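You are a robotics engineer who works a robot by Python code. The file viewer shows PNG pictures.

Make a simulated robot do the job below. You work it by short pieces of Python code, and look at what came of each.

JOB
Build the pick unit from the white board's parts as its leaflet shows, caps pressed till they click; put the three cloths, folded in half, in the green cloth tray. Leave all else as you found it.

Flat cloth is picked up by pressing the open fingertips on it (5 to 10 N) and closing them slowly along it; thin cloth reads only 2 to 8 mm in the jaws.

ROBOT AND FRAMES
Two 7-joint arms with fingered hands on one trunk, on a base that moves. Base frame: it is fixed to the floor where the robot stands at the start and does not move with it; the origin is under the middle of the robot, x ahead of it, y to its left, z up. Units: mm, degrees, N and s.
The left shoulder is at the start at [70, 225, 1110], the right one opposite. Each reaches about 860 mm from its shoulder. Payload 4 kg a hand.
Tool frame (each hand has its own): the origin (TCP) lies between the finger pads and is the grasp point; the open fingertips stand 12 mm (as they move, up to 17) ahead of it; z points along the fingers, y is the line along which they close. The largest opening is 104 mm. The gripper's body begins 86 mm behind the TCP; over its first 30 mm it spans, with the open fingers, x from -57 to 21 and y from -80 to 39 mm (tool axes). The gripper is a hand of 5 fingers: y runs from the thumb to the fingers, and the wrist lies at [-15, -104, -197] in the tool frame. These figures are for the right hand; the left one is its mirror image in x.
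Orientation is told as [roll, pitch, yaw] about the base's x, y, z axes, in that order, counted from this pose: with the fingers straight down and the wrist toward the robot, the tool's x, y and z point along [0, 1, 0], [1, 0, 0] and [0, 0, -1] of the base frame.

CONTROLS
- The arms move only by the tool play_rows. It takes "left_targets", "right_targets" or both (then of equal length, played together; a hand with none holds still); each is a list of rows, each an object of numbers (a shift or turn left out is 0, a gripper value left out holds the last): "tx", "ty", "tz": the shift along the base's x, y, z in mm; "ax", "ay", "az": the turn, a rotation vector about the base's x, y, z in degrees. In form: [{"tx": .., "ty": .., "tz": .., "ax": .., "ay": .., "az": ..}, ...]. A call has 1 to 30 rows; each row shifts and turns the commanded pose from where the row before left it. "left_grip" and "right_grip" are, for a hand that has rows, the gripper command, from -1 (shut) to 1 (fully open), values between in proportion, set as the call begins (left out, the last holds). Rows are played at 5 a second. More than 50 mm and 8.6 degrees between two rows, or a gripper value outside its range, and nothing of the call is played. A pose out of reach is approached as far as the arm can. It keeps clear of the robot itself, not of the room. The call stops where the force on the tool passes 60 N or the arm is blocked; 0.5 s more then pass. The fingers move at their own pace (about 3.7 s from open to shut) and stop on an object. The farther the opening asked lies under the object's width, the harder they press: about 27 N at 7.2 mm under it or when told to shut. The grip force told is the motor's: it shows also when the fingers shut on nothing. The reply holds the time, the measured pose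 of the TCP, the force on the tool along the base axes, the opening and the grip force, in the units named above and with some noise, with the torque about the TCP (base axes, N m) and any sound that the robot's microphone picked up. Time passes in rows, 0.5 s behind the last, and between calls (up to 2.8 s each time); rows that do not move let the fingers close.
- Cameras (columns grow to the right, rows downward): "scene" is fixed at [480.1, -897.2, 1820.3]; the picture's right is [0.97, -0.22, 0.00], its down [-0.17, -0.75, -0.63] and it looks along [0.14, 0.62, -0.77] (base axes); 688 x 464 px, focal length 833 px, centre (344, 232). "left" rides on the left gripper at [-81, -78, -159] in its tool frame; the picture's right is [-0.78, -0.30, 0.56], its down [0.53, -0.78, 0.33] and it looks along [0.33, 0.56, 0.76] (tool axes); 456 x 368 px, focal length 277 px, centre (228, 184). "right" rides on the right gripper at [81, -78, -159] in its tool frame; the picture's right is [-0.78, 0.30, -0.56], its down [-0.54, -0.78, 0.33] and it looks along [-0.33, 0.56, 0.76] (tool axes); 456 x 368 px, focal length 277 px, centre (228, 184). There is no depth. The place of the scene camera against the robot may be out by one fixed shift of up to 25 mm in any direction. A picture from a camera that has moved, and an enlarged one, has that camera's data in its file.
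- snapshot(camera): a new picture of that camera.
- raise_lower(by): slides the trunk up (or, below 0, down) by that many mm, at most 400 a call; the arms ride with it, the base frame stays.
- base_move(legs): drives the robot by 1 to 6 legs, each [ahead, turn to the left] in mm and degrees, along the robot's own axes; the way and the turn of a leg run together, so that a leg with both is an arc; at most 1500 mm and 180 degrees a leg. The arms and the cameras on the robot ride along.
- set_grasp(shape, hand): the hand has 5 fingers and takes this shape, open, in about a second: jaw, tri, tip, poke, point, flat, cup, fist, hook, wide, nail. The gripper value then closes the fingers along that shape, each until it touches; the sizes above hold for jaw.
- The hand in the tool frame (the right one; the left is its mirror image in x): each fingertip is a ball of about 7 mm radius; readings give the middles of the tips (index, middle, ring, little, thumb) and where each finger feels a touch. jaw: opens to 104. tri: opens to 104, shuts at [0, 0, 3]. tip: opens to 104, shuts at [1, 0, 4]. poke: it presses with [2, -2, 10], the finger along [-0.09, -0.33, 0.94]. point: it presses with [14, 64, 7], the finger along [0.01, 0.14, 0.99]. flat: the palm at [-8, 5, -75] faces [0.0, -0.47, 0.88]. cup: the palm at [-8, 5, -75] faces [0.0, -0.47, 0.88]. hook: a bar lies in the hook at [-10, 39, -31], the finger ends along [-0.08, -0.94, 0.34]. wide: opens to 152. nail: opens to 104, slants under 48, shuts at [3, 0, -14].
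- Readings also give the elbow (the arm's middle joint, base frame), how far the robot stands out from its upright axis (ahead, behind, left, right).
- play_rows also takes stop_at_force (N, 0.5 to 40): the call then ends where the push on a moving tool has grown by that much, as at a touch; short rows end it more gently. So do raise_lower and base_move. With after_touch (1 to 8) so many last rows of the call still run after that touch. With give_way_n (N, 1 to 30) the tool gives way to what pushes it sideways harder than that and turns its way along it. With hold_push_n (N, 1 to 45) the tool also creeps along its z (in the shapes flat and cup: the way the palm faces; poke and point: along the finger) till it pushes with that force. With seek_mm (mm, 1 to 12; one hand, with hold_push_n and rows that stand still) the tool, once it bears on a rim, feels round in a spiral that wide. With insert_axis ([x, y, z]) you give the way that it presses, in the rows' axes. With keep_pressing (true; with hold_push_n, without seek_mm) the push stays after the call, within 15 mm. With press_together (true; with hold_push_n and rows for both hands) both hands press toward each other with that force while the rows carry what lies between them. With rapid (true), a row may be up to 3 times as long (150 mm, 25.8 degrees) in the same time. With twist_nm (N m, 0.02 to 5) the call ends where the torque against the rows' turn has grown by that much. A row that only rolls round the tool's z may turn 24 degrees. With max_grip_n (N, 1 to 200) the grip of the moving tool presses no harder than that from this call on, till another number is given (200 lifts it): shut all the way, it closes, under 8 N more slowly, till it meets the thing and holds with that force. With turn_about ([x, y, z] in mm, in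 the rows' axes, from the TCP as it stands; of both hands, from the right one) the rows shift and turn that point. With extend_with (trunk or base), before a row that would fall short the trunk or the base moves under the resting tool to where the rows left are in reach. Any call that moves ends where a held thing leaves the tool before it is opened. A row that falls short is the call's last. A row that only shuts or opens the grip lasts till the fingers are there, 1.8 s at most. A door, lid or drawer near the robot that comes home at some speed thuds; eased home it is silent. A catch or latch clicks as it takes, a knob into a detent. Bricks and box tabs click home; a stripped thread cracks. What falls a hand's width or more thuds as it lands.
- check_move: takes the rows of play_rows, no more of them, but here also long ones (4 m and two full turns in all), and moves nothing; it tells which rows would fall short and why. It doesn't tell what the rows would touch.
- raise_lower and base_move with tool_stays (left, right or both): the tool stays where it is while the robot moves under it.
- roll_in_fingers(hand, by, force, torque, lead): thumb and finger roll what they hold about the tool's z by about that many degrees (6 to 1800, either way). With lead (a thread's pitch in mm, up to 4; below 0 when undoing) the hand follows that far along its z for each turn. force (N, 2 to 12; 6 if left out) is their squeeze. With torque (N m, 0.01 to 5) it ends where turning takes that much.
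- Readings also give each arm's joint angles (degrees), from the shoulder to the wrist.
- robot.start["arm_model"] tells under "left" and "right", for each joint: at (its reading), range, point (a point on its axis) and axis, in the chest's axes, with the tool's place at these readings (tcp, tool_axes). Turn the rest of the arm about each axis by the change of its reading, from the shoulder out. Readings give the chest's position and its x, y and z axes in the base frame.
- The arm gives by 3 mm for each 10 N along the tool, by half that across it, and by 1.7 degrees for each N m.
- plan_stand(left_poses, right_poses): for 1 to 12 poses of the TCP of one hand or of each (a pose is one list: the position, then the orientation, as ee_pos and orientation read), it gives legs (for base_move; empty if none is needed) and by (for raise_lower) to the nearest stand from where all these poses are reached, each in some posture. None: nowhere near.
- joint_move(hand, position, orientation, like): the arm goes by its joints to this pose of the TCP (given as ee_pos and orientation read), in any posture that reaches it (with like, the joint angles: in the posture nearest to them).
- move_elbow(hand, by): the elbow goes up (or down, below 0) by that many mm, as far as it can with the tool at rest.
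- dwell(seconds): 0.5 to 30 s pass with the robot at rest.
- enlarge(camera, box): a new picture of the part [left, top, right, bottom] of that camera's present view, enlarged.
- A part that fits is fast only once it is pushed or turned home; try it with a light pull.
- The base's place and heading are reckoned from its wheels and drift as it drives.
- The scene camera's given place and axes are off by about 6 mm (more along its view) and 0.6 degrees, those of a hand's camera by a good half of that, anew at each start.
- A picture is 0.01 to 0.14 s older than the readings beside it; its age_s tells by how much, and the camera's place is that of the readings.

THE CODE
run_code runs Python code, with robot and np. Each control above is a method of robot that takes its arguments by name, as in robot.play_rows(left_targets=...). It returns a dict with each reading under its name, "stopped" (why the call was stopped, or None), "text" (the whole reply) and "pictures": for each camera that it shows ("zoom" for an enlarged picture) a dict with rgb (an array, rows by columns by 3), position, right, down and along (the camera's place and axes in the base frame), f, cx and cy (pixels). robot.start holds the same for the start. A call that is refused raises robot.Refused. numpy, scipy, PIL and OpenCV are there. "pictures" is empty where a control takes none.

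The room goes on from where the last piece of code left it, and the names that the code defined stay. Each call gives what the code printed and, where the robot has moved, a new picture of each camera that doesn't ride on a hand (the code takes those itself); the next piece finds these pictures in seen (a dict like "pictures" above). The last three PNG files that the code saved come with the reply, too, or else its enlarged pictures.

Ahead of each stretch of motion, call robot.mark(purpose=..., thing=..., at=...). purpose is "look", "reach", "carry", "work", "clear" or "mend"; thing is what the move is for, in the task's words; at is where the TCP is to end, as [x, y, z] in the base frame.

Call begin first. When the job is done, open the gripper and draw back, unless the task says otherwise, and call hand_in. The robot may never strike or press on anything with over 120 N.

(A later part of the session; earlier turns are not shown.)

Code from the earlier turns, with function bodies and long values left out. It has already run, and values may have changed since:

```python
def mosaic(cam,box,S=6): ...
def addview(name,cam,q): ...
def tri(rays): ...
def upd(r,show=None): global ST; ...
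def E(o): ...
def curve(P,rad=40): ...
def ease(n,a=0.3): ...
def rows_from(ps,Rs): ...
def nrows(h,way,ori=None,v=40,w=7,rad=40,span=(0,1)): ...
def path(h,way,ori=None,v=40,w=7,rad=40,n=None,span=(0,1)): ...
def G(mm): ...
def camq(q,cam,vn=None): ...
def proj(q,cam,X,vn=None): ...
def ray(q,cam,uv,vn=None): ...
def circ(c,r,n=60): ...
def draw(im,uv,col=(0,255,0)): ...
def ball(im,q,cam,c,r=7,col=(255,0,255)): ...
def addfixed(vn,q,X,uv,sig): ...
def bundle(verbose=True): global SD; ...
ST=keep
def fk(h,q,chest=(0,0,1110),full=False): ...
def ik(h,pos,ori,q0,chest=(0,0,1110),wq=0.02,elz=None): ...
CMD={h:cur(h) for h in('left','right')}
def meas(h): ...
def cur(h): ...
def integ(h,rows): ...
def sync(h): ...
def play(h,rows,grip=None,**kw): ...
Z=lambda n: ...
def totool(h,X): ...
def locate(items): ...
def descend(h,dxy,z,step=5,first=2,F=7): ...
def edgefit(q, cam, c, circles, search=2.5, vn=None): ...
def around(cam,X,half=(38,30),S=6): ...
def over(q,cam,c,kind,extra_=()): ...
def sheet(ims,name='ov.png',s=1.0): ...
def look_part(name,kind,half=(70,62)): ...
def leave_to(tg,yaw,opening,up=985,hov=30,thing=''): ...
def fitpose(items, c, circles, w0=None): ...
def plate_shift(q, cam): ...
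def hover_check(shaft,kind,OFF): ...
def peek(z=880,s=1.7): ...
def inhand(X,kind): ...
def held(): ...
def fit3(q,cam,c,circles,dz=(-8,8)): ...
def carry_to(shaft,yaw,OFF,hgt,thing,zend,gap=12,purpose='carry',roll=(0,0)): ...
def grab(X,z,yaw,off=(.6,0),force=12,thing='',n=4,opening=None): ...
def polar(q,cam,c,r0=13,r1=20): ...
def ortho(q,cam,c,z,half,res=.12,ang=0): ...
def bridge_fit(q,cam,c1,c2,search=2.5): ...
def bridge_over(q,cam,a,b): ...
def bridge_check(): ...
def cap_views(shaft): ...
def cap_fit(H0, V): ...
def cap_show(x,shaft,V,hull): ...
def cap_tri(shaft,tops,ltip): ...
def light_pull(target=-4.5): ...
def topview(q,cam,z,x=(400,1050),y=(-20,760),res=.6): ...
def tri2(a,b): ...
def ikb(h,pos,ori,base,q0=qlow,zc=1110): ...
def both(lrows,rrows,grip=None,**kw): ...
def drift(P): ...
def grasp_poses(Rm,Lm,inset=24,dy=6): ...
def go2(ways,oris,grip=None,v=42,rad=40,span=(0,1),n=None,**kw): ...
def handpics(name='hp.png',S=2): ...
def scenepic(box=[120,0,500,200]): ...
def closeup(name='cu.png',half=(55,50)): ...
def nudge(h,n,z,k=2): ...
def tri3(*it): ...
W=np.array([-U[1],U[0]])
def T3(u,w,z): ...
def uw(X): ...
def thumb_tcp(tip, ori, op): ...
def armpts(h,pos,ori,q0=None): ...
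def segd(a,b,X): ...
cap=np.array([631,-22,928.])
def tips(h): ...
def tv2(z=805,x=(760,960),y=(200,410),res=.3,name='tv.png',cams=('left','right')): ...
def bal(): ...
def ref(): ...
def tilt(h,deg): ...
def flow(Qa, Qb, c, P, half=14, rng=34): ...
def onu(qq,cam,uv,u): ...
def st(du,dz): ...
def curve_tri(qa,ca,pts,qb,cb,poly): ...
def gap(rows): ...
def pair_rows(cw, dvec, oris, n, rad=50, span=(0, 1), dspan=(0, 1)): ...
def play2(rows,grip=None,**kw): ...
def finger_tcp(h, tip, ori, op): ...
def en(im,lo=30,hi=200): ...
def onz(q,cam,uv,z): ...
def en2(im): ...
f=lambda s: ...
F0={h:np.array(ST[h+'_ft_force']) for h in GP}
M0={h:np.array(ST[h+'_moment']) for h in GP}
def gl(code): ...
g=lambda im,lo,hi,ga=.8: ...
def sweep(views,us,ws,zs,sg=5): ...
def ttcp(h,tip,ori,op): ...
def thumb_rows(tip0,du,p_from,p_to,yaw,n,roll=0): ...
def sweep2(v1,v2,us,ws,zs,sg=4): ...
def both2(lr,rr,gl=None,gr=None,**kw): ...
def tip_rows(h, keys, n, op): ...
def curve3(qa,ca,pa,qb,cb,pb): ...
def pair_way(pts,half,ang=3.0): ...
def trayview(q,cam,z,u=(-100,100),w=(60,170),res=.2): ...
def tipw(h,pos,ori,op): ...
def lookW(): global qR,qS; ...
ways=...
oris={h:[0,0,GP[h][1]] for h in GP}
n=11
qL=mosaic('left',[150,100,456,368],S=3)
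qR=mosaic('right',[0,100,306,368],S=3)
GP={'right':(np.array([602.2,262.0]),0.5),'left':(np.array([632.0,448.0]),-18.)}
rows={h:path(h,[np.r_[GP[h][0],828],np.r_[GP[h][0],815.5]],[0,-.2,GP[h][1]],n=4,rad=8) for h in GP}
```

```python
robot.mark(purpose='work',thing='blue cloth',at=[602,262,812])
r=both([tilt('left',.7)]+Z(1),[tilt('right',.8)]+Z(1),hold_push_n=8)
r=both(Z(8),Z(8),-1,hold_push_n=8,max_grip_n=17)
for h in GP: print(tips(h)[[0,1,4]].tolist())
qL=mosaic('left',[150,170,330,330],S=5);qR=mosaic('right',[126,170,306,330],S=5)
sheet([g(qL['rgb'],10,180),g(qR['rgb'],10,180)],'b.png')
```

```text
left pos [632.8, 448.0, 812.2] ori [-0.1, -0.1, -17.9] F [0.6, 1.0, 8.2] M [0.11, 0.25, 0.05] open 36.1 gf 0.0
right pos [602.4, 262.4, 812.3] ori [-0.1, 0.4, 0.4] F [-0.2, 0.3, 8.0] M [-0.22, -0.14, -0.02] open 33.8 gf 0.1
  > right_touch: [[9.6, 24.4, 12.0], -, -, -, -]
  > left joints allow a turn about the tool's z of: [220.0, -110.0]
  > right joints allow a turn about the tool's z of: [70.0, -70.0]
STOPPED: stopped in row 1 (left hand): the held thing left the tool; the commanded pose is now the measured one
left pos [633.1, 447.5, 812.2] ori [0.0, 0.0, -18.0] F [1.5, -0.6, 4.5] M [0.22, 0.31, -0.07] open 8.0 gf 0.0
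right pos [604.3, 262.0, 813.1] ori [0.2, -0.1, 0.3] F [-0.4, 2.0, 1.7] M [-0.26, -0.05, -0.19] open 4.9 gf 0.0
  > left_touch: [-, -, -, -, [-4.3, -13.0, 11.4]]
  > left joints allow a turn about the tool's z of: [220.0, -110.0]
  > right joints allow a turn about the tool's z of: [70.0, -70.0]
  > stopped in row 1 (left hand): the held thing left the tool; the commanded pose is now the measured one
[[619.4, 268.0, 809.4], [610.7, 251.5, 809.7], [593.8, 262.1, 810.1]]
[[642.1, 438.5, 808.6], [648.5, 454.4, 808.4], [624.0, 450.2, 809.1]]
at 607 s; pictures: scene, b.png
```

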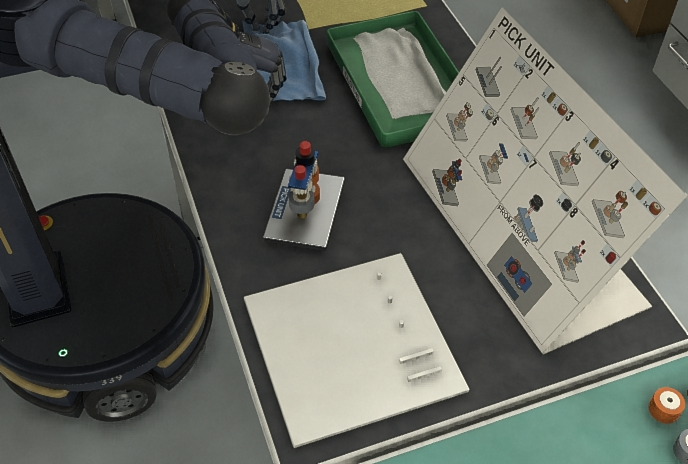

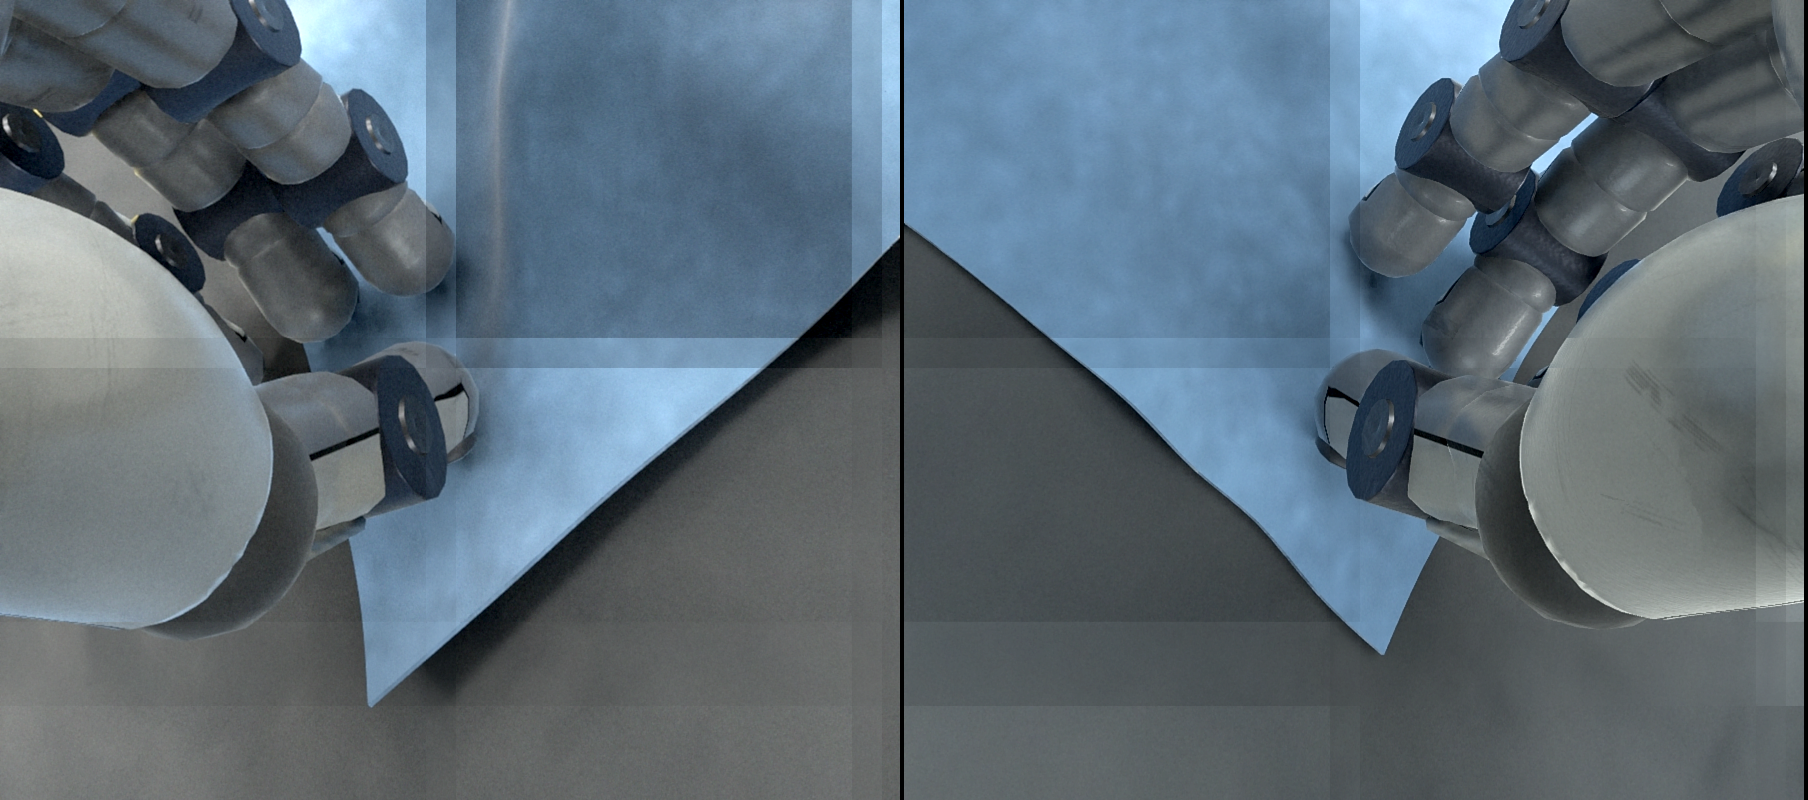

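```python
qL=mosaic('left',[150,100,456,368],S=3);qR=mosaic('right',[0,100,306,368],S=3)
sheet([g(topview(q,c,803,x=(530,740),y=(200,510),res=.35),10,180) for q,c in((qL,'left'),(qR,'right'))],'a.png')
qS=mosaic('scene',[220,10,350,120],S=8);sheet([g(qL['rgb'],10,180),g(qS['rgb'],10,200)],'b.png')
```

```text
at 607 s; pictures: a.png, b.png
```

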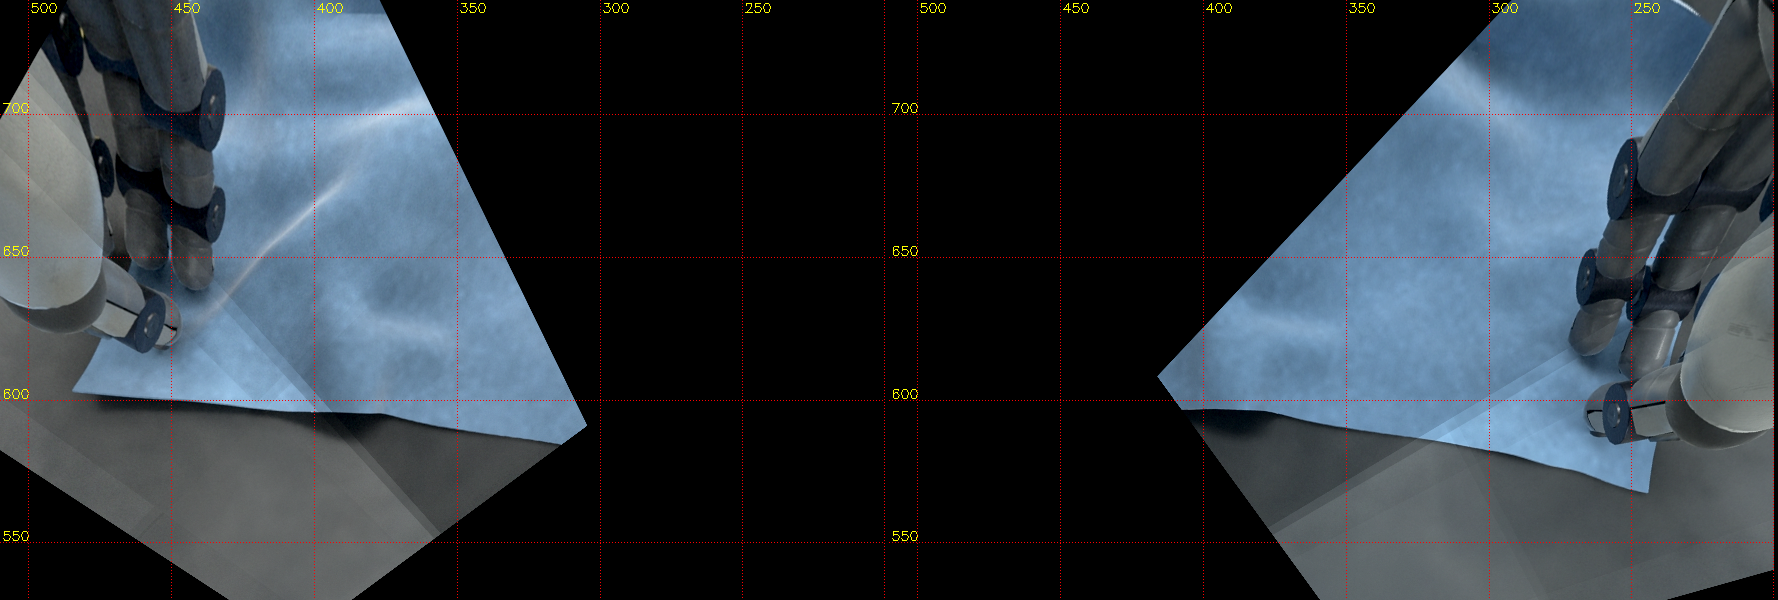

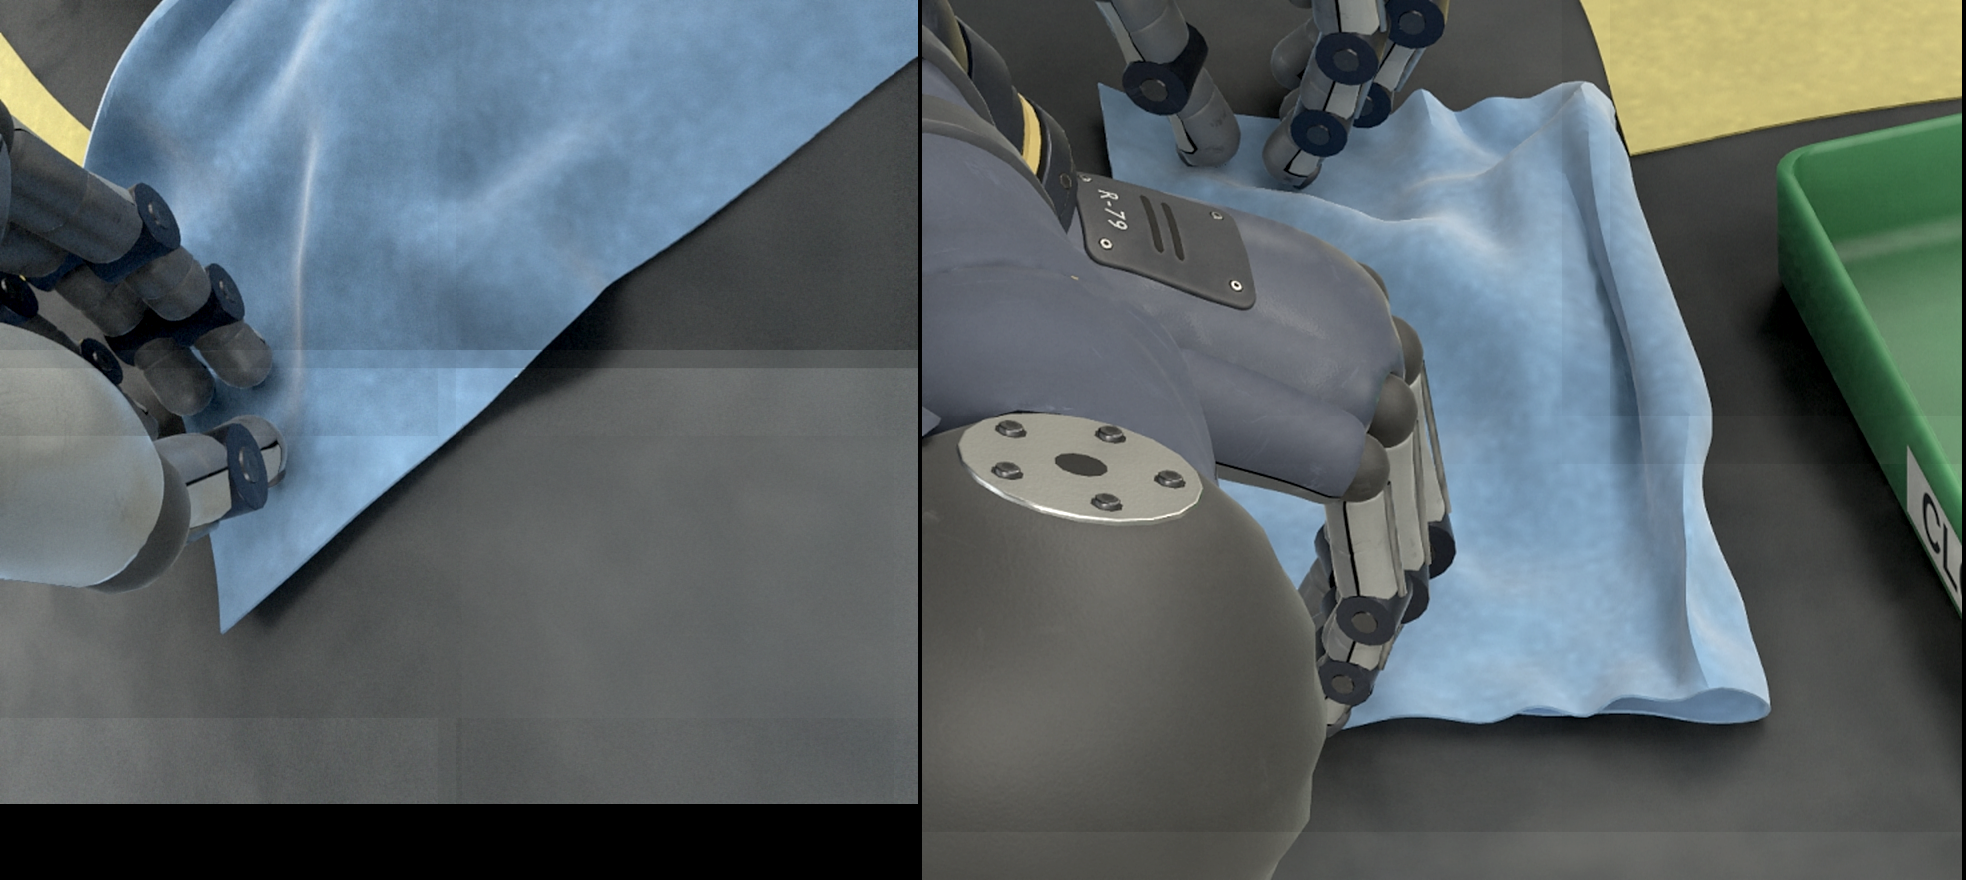

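```python
GP={'right':(np.array([613.0,262.5]),0.5),'left':(np.array([638.6,448.0]),-18.)}
robot.mark(purpose='mend',thing='blue cloth',at=[613,262,812])
for h in GP: CMD[h]=meas(h)
both([{'tz':5.},{'tz':7.}],[{'tz':5.},{'tz':6.}])
rows={h:path(h,[np.r_[GP[h][0],826],np.r_[GP[h][0],824]],[0,-.1,GP[h][1]],n=5,rad=4) for h in GP}
rows={h:rows[h]+[{'tz':-4.},{'tz':-4.}] for h in GP}
play2(rows,G(44))
for h in GP: print(tips(h)[[0,1,4]].tolist())
qL=mosaic('left',[150,100,456,368],S=3);qR=mosaic('right',[0,100,306,368],S=3)
sheet([g(topview(q,c,803,x=(530,740),y=(200,510),res=.35),10,180) for q,c in((qL,'left'),(qR,'right'))],'a.png')
```

```text
left pos [633.1, 447.8, 822.1] ori [0.0, 0.2, -18.0] F [0.7, -1.9, 0.6] M [0.28, 0.19, -0.06] open 0.0 gf 2.7
right pos [604.9, 262.1, 823.9] ori [0.2, -0.1, 0.3] F [-0.4, 2.3, 1.0] M [-0.35, -0.01, -0.25] open 0.0 gf 2.2
  > left joints allow a turn about the tool's z of: [220.0, -110.0]
  > right joints allow a turn about the tool's z of: [70.0, -70.0]
left pos [638.3, 448.2, 815.3] ori [0.0, -0.2, -18.0] F [0.7, -1.5, 1.2] M [0.31, 0.28, -0.01] open 42.6 gf 0.0
right pos [613.1, 262.0, 815.2] ori [0.2, -0.1, 0.3] F [-0.2, 2.0, 0.6] M [-0.14, -0.07, -0.14] open 42.6 gf 0.0
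  > left joints allow a turn about the tool's z of: [220.0, -110.0]
  > right joints allow a turn about the tool's z of: [70.0, -70.0]
[[642.5, 267.6, 810.7], [641.8, 251.1, 811.7], [583.0, 261.6, 811.8]]
[[663.9, 434.3, 811.4], [669.7, 449.4, 811.5], [609.5, 457.2, 812.0]]
at 611 s; pictures: scene, a.png
```

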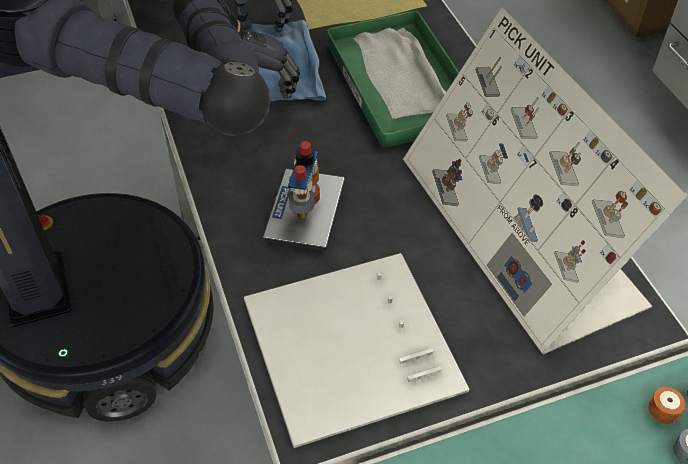

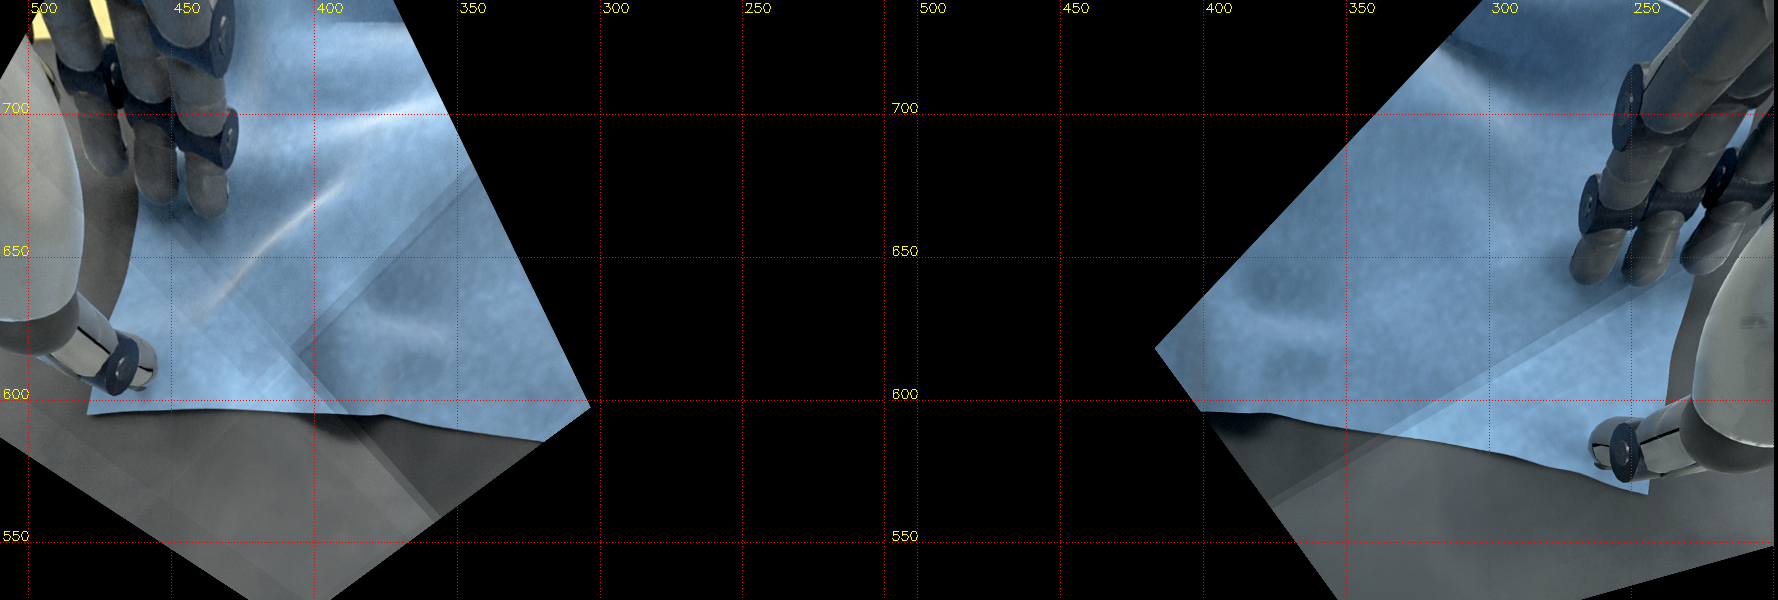

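```python
robot.mark(purpose='work',thing='blue cloth',at=[613,262,812])
r=both(Z(5),Z(5),hold_push_n=9)
for h in GP: print(tips(h)[[0,1,4]].tolist())
rows={h:[dict(tz=-.12,**tilt(h,-.08)) for _ in range(9)] for h in GP}
r=both(rows['left'],rows['right'],-1,max_grip_n=18)
for h in GP: print(tips(h)[[0,1,4]].tolist())
qL=mosaic('left',[150,170,330,330],S=5);qR=mosaic('right',[126,170,306,330],S=5)
sheet([g(qL['rgb'],10,180),g(qR['rgb'],10,180)],'b.png')
```

```text
left pos [638.6, 447.8, 812.4] ori [0.0, -0.6, -18.0] F [0.6, -0.9, 8.0] M [0.15, 0.08, 0.02] open 44.8 gf 0.0
right pos [611.7, 262.8, 812.5] ori [0.3, 0.0, 0.3] F [-1.3, 1.3, 9.6] M [-0.22, -0.01, -0.15] open 42.9 gf 0.0
  > left_mean force: [0.76, -1.12, 6.08]
  > right_mean force: [-0.6, 1.65, 7.58]
  > left joints allow a turn about the tool's z of: [220.0, -110.0]
  > right joints allow a turn about the tool's z of: [70.0, -70.0]
[[641.1, 268.4, 807.9], [641.1, 252.1, 807.8], [582.2, 261.7, 809.8]]
[[664.2, 433.9, 808.7], [670.0, 448.9, 808.8], [609.4, 457.9, 809.2]]
left pos [636.6, 447.7, 811.4] ori [0.0, -0.8, -18.1] F [-2.5, 0.6, 8.5] M [0.1, 0.47, -0.01] open 3.8 gf 17.9
right pos [613.2, 262.3, 810.7] ori [0.2, -1.2, 0.4] F [3.2, 1.1, 4.3] M [-0.08, -0.22, -0.13] open 10.3 gf 17.9
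  > left_touch: [-, -, -, -, [-4.1, -16.1, 11.4]]
  > left joints allow a turn about the tool's z of: [220.0, -110.0]
  > right joints allow a turn about the tool's z of: [70.0, -70.0]
[[626.0, 268.9, 808.6], [616.9, 251.6, 807.7], [614.4, 266.2, 813.4]]
[[633.3, 441.1, 808.7], [642.8, 456.9, 809.2], [624.5, 451.2, 808.5]]
at 615 s; pictures: scene, b.png
```

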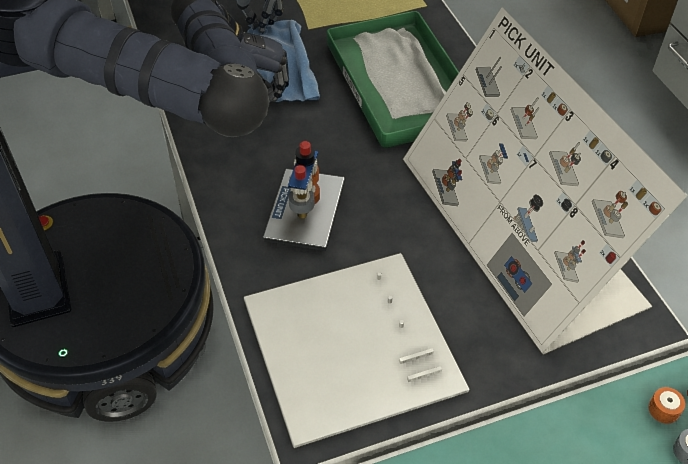

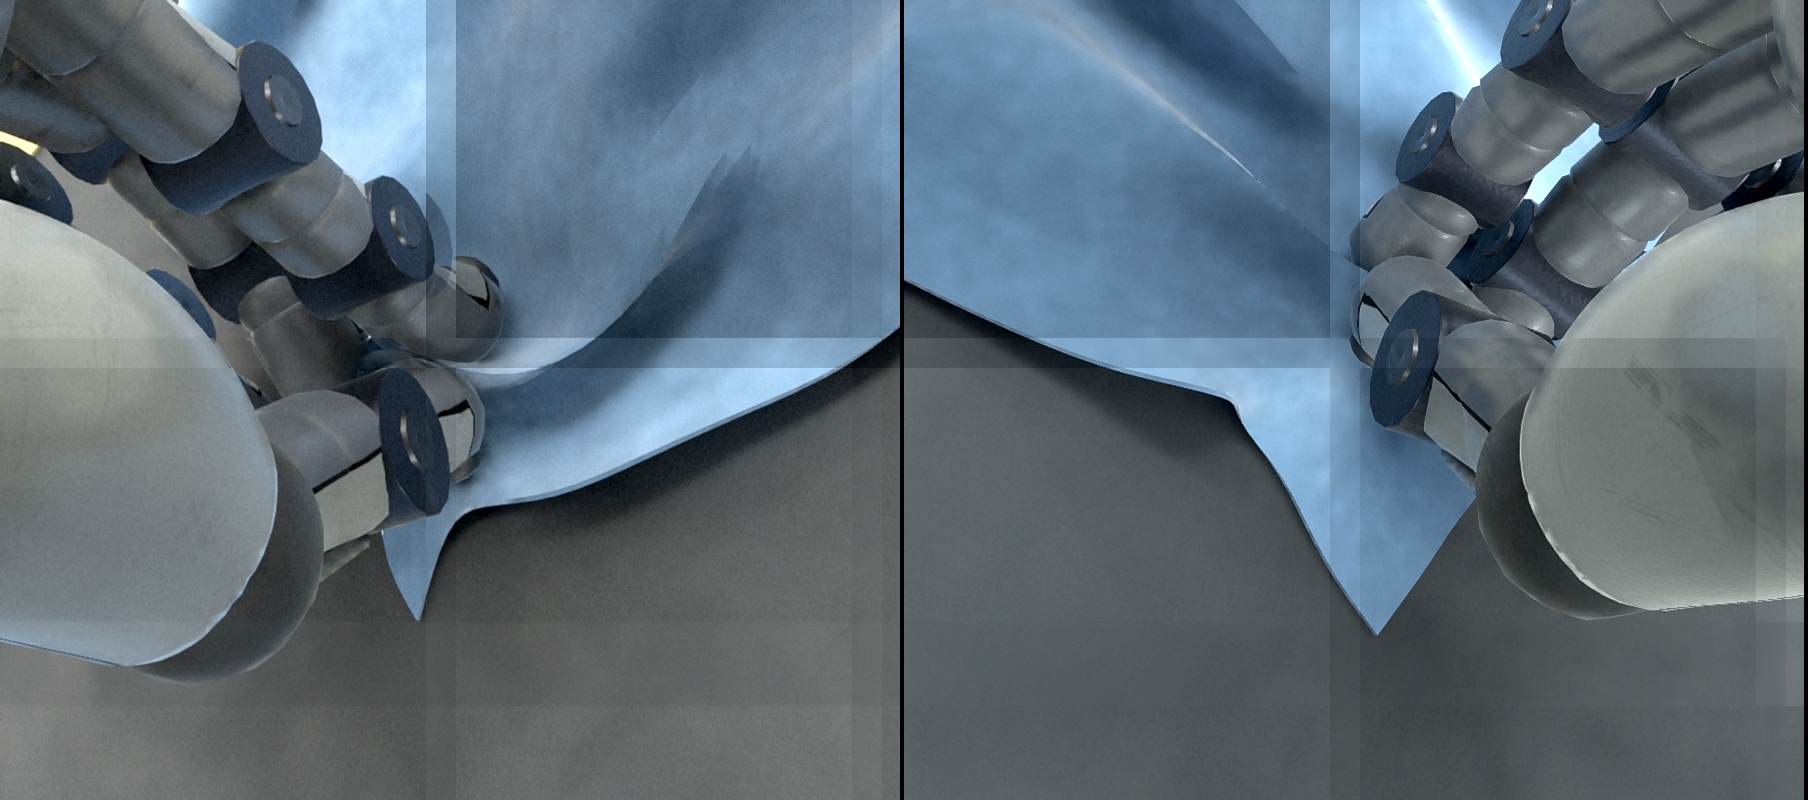

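```python
robot.mark(purpose='carry',thing='blue cloth',at=[615,262,835])
for h in GP: CMD[h]=meas(h)
rows=[{'tz':3.},{'tz':5.},{'tz':7.},{'tz':7.}]
r=both(rows,rows)
for h in GP: print(tips(h)[[0,1,4]].tolist())
qL=mosaic('left',[150,130,400,368],S=3.6);qR=mosaic('right',[56,130,306,368],S=3.6)
sheet([g(qL['rgb'],10,180),g(qR['rgb'],10,180)],'b.png')
qS=mosaic('scene',[220,10,350,120],S=8);sheet([g(qS['rgb'],10,200)],'c.png')
```

```text
left pos [638.5, 447.9, 828.9] ori [0.0, -0.9, -18.1] F [0.9, -1.8, -0.2] M [0.33, 0.18, 0.07] open 0.0 gf 17.8
right pos [613.0, 262.8, 830.1] ori [0.2, -0.8, 0.5] F [0.7, 2.1, 0.4] M [-0.21, 0.11, -0.17] open 0.0 gf 18.2
  > left joints allow a turn about the tool's z of: [220.0, -110.0]
  > right joints allow a turn about the tool's z of: [70.0, -260.0]
[[624.4, 267.8, 827.2], [609.6, 251.0, 828.3], [615.4, 266.1, 831.3]]
[[637.0, 440.4, 825.3], [641.6, 457.7, 826.0], [628.9, 451.5, 825.7]]
at 617 s; pictures: scene, b.png, c.png
```

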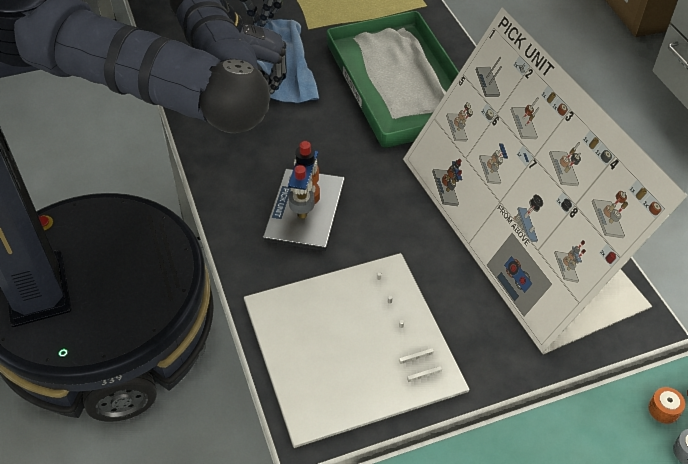

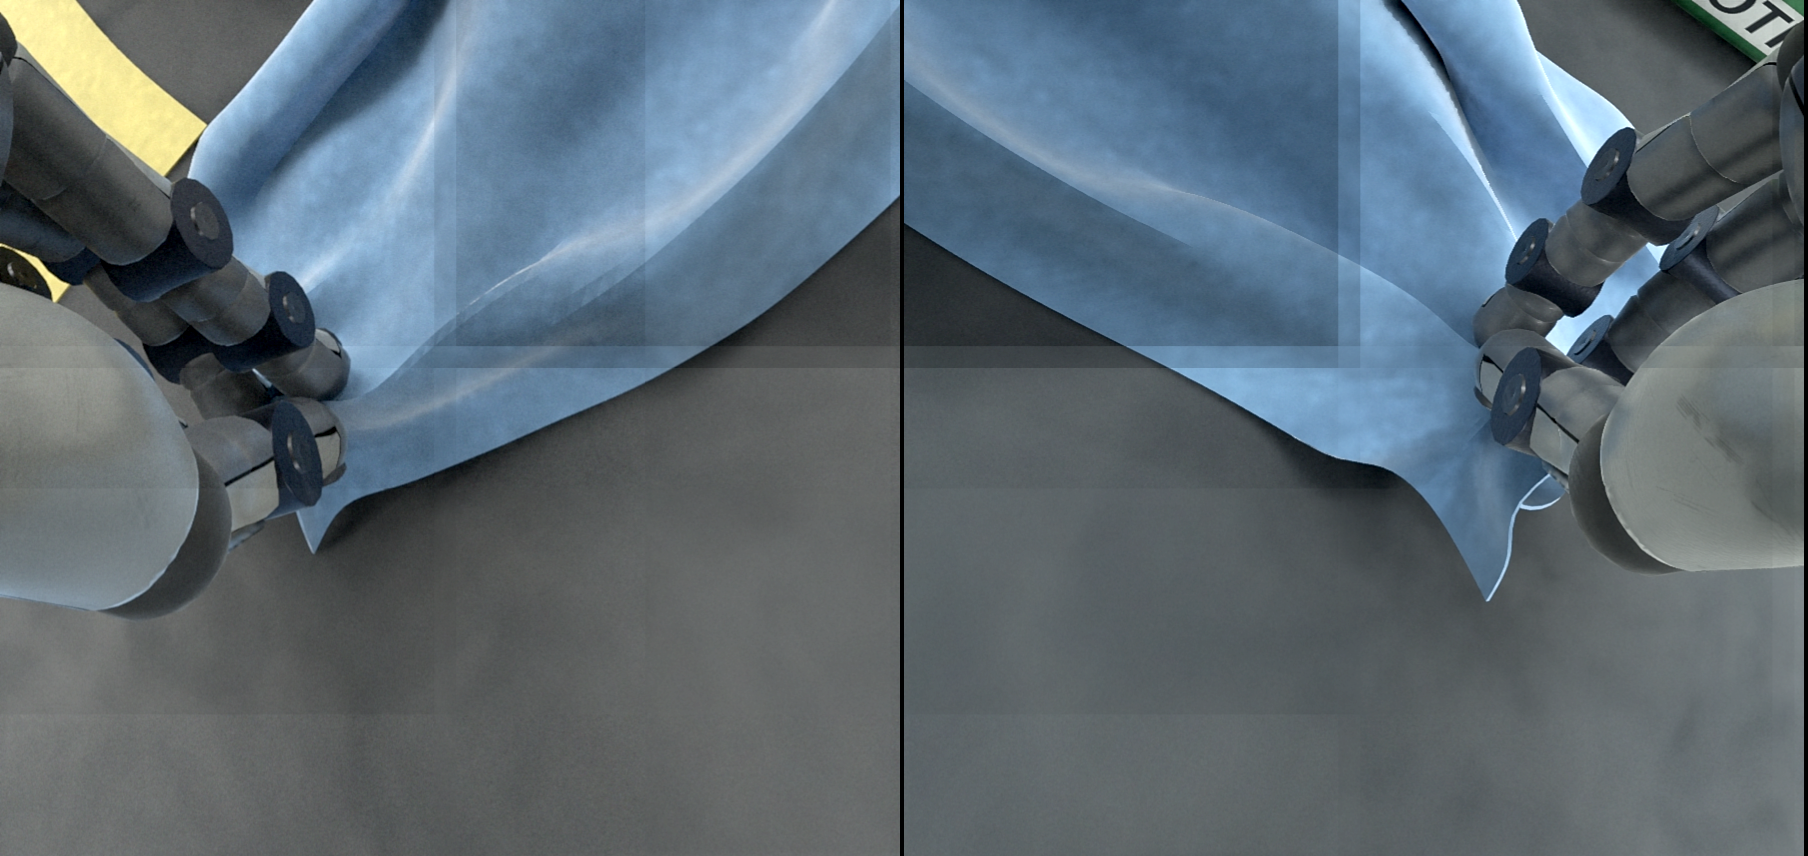

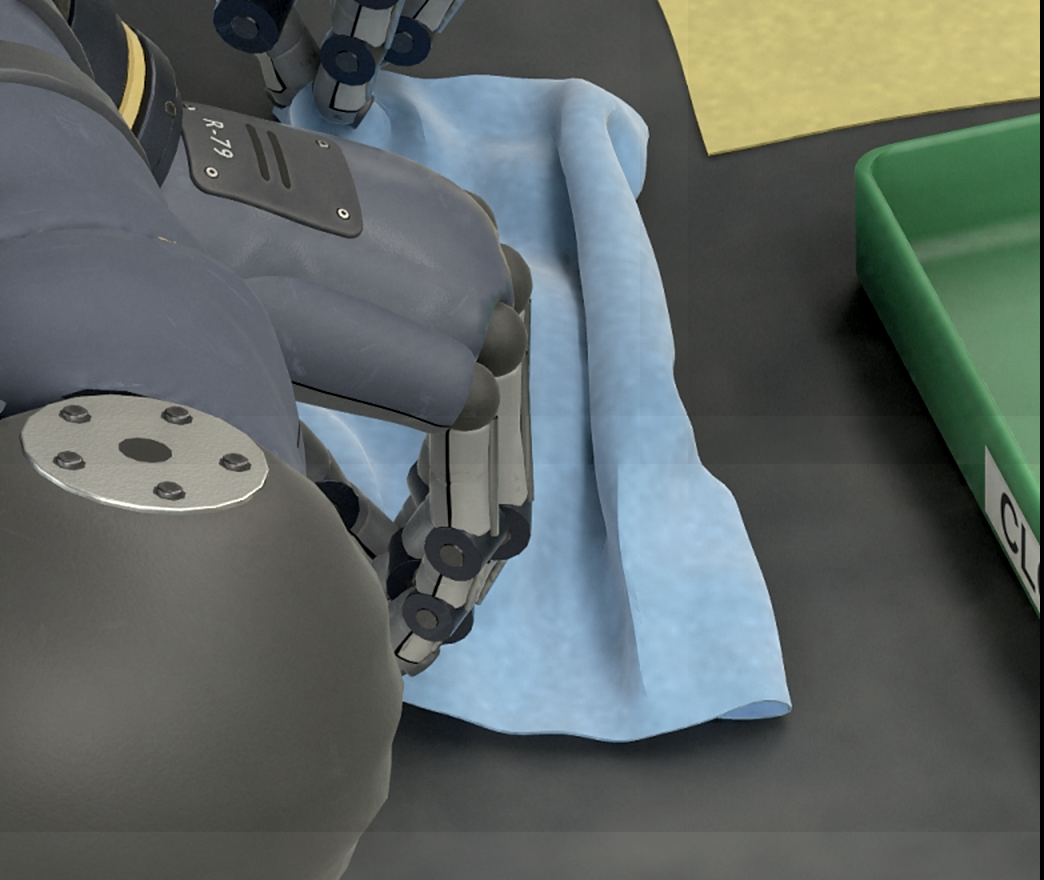

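```python
OT={'left':[0,-12,-1.7],'right':[0,-12,14.3]}
c_end=T3(-150,5,1045)
rows=pair_rows([[640,352,930],[665,320,1030],c_end],np.r_[W*196,0],OT,13,rad=60,span=(.25,1),dspan=(.2,1))
print(robot.check_move(left_targets=rows['left'],right_targets=rows['right'])['text'][:200])
for h,sg in(('left',1),('right',-1)):
    q,e,P=armpts(h,c_end+np.r_[W*98*sg,0],OT[h]);print(h,q.round(),round(e,2),round(segd(P[3],P[5],cap)))
robot.mark(purpose='carry',thing='blue cloth',at=T3(-150,-93,1045).round().tolist())
play2(rows)
handpics()
qS=mosaic('scene',[200,0,470,160],S=5);sheet([g(qS['rgb'],10,200)],'c.png')
```

```text
every row is in reach
left fingertips at the last pose, as now bent (base frame): [[697.0, 313.0, 1042.0], [697.0, 330.0, 1042.0], [697.0, 347.0, 1044.0], [697.0, 362.0, 1057.0], [686.0, 320.0, 1040.0
left [ 96.   8. -77. 103.  49. -97.  80.] 0.01 469
right [103.  74. -84. 123.  70. -67.  45.] 0.02 284
left pos [696.2, 319.5, 1044.7] ori [0.1, -11.9, -1.8] F [1.4, -0.1, -0.6] M [-0.1, 0.18, 0.06] open 0.0 gf 18.0
right pos [717.9, 124.1, 1045.1] ori [-0.3, -12.0, 14.0] F [0.5, -0.2, 0.5] M [0.03, 0.16, -0.02] open 0.0 gf 17.7
  > left joints allow a turn about the tool's z of: [180.0, -90.0]
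  > right joints allow a turn about the tool's z of: [130.0, -200.0]
at 621 s; pictures: scene, hp.png, c.png
```

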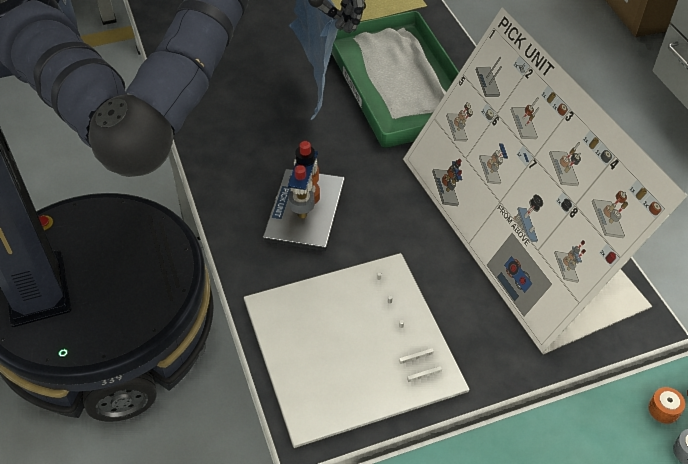

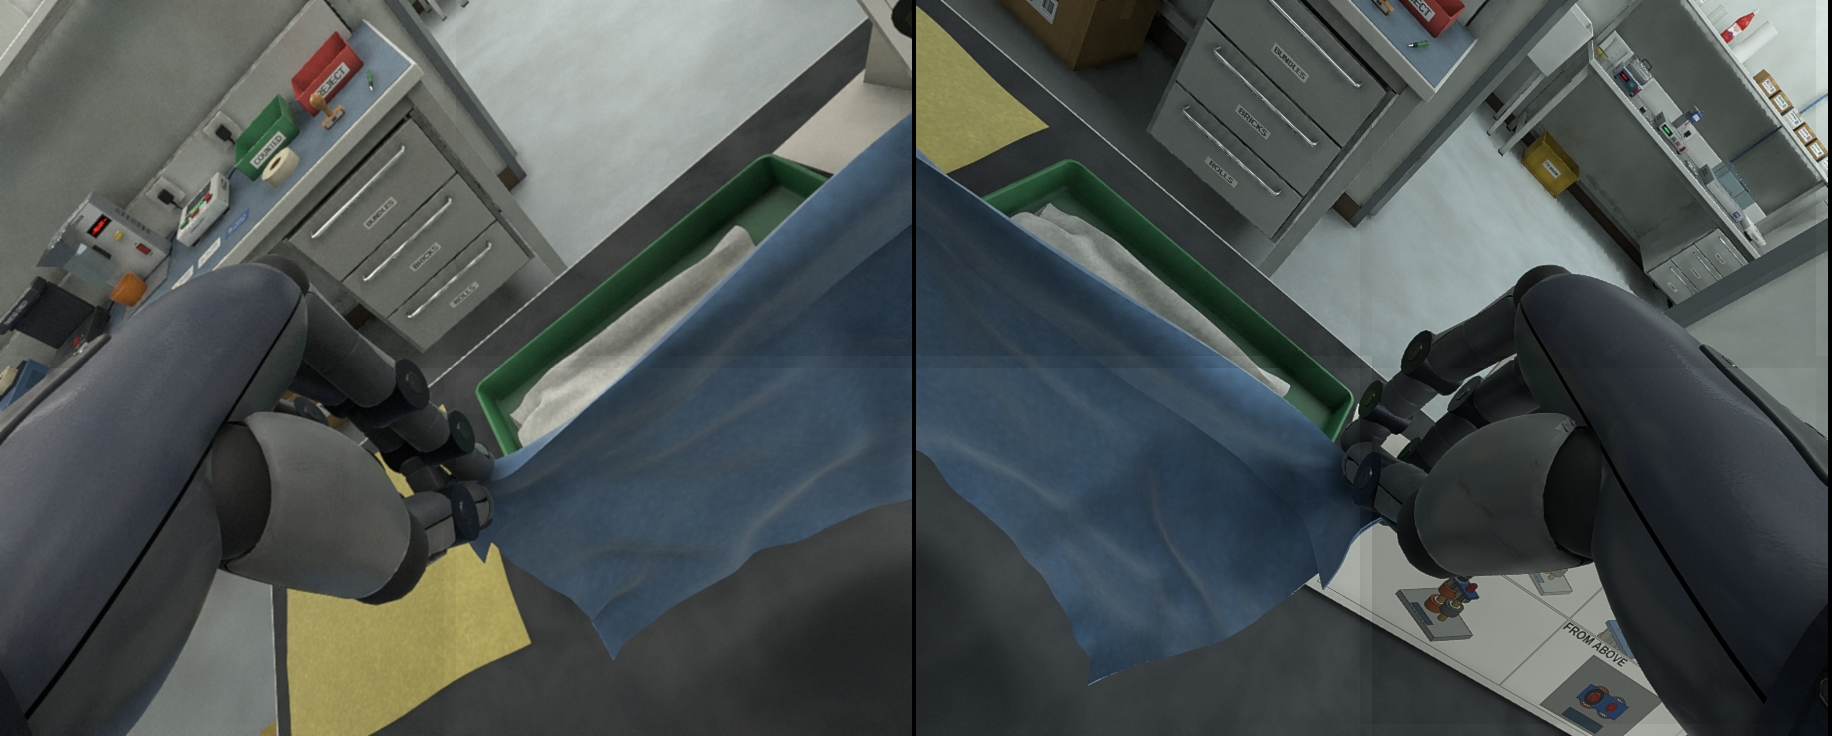

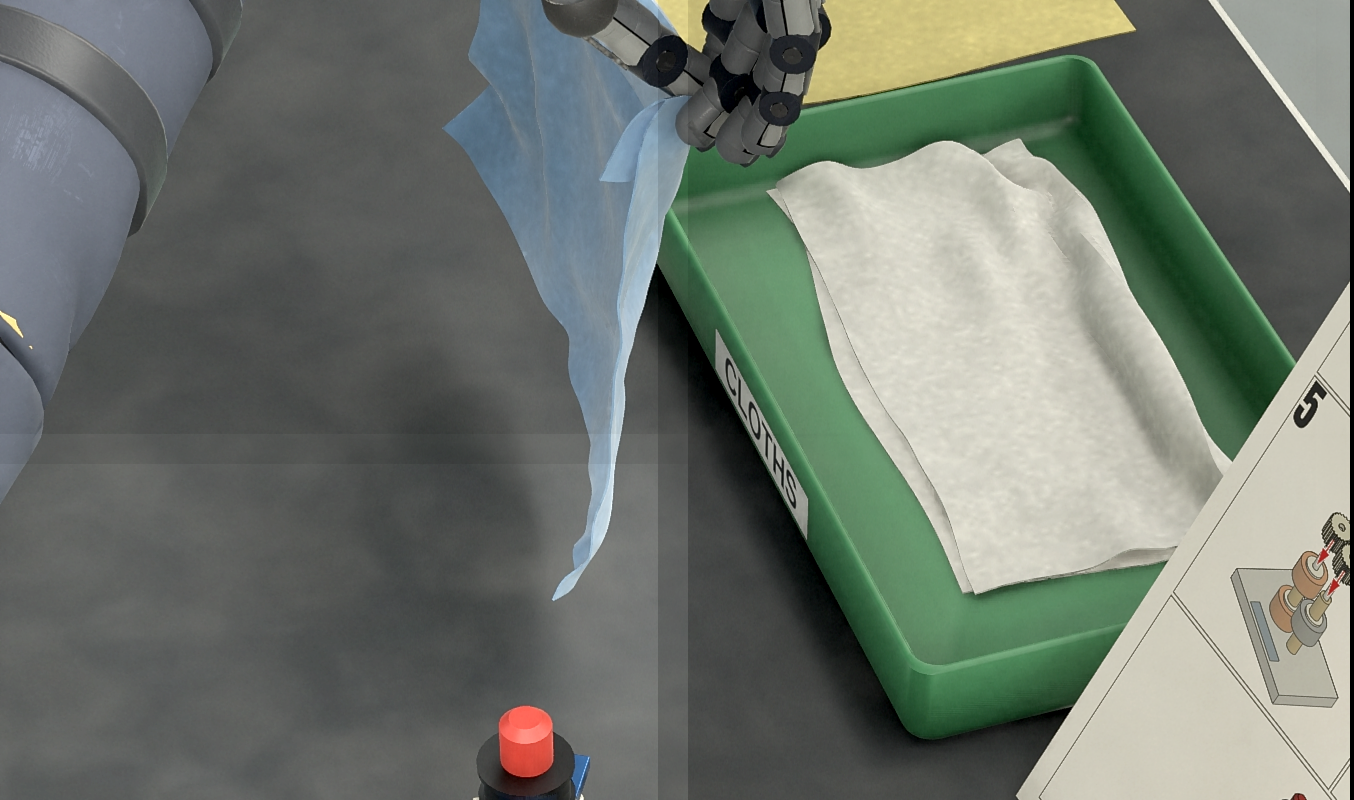

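```python
qL=mosaic('left',[0,0,456,368],S=2);qR=mosaic('right',[0,0,456,368],S=2)
for nm,it in [('bl',((qL,'left',(613,659)),(qS,'scene',(444,129)))),('br',((qR,'right',(172,685)),(qS,'scene',(553,600)))),('flapR',((qR,'right',(407,588)),(qS,'scene',(601,181))))]:
    X,e=tri3(*it);print(nm,X,uw(X),e)
for h in GP: print([np.r_[uw(x),x[2]].tolist() for x in tips(h)[[0,1,4]]])
a=mosaic('left',[200,130,456,368],S=3.6);b=mosaic('right',[0,130,256,368],S=3.6)
sheet([g(a['rgb'],20,130),g(b['rgb'],20,130)],'b.png')
```

```text
bl [673. 352. 877.] [-169.4  137.4] [0.6, 0.6]
br [666. 126. 848.] [-201.2  -86.4] [0.2, 0.2]
flapR [ 683.  113. 1028.] [-185.7 -101.2] [0.0, 0.0]
[[-138.4, -85.6, 1042.7], [-153.5, -105.1, 1042.7], [-148.8, -89.9, 1046.6]]
[[-148.3, 95.3, 1040.9], [-148.1, 112.7, 1041.8], [-159.2, 104.3, 1039.6]]
at 621 s; pictures: b.png
```

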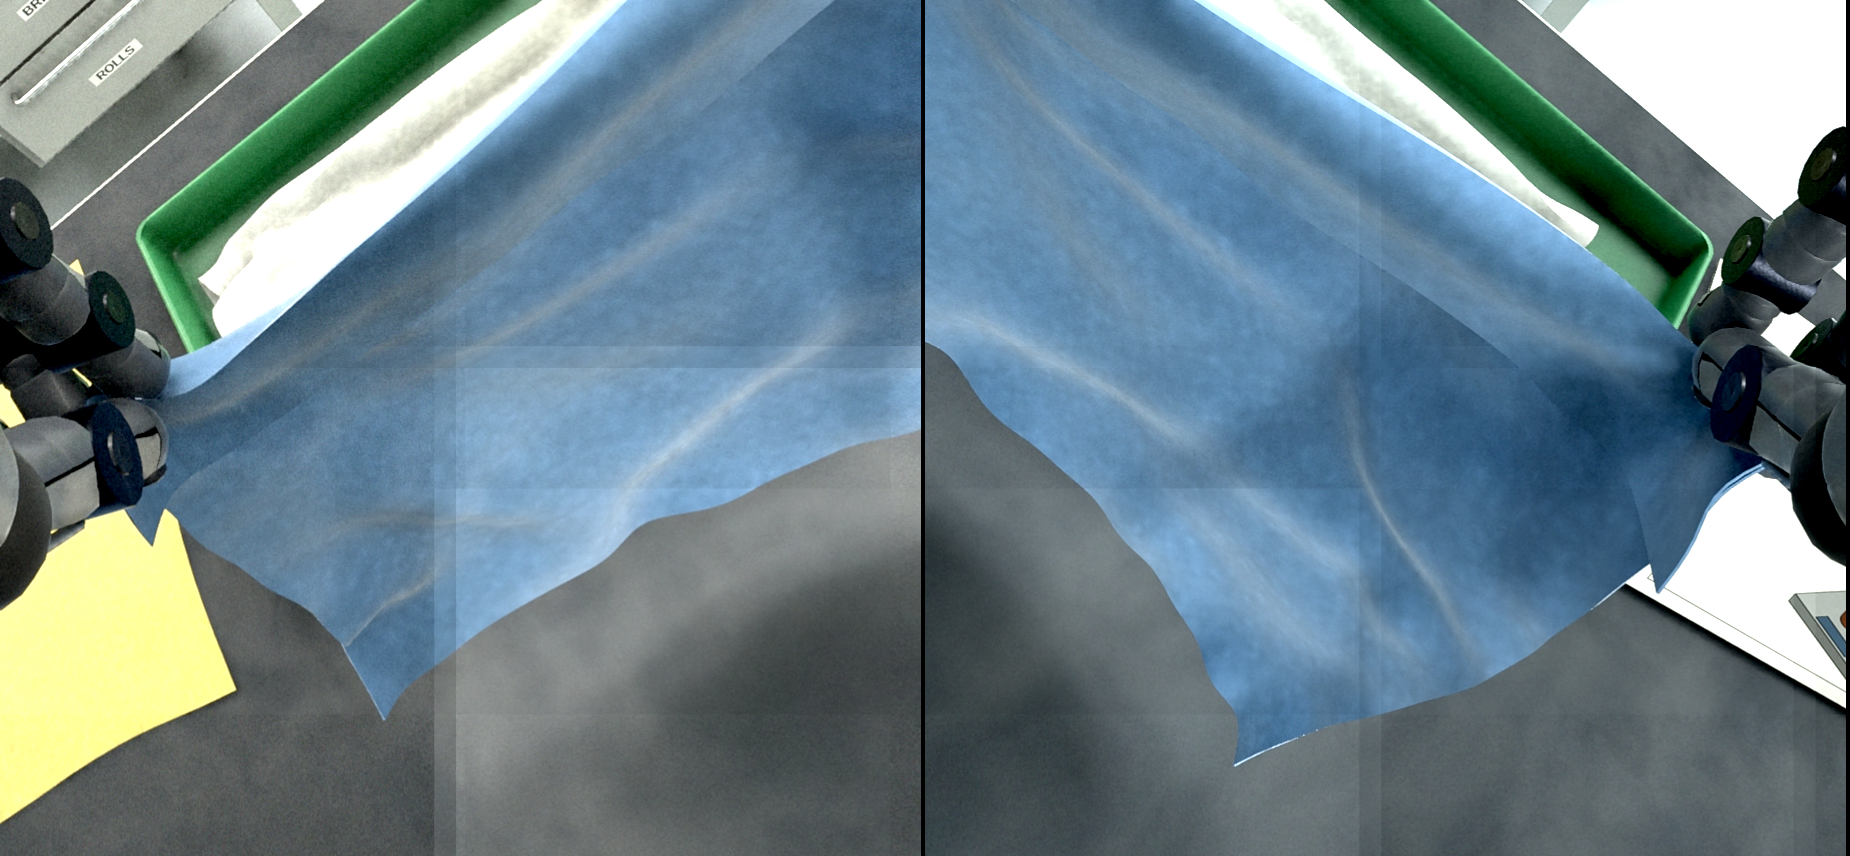

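```python
def HP(uL,zL,uR,zR,wc=6,sep=196):
    dw=np.sqrt(sep**2-(uL-uR)**2-(zL-zR)**2)
    return {'left':T3(uL,wc+dw/2,zL),'right':T3(uR,wc-dw/2,zR)}
def lay(keys,oris,n,rad=40,span=(0,1),grip=None,**kw):
    rows={h:path(h,[k[h] for k in keys],oris[h],rad=rad,n=n,span=span) for h in('left','right')}
    return play2(rows,grip,**kw)
OT={'left':[0,-15,-1.7],'right':[0,-15,14.3]}
robot.mark(purpose='carry',thing='blue cloth',at=T3(-22,-92,1022).round().tolist())
lay([HP(-80,1018,-80,1040),HP(-28,1000,-22,1022)],OT,8)
def look3():
    global qL,qR,qS
    qL=mosaic('left',[200,60,456,368],S=3);qR=mosaic('right',[0,60,256,368],S=3);qS=mosaic('scene',[300,0,470,160],S=6)
    sheet([g(qL['rgb'],15,150),g(qR['rgb'],15,150)],'b.png');sheet([g(qS['rgb'],10,200)],'c.png')
look3()
```

```text
left pos [817.4, 333.8, 1000.4] ori [-0.3, -14.9, -1.4] F [0.8, 0.2, -0.2] M [-0.08, 0.25, -0.09] open 0.0 gf 18.2
right pos [844.8, 141.5, 1021.1] ori [0.1, -15.1, 14.6] F [1.2, 1.1, 2.7] M [-0.31, 0.32, -0.08] open 0.0 gf 17.7
  > left joints allow a turn about the tool's z of: [110.0, -70.0]
  > right joints allow a turn about the tool's z of: [170.0, -130.0]
at 625 s; pictures: scene, b.png, c.png
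```

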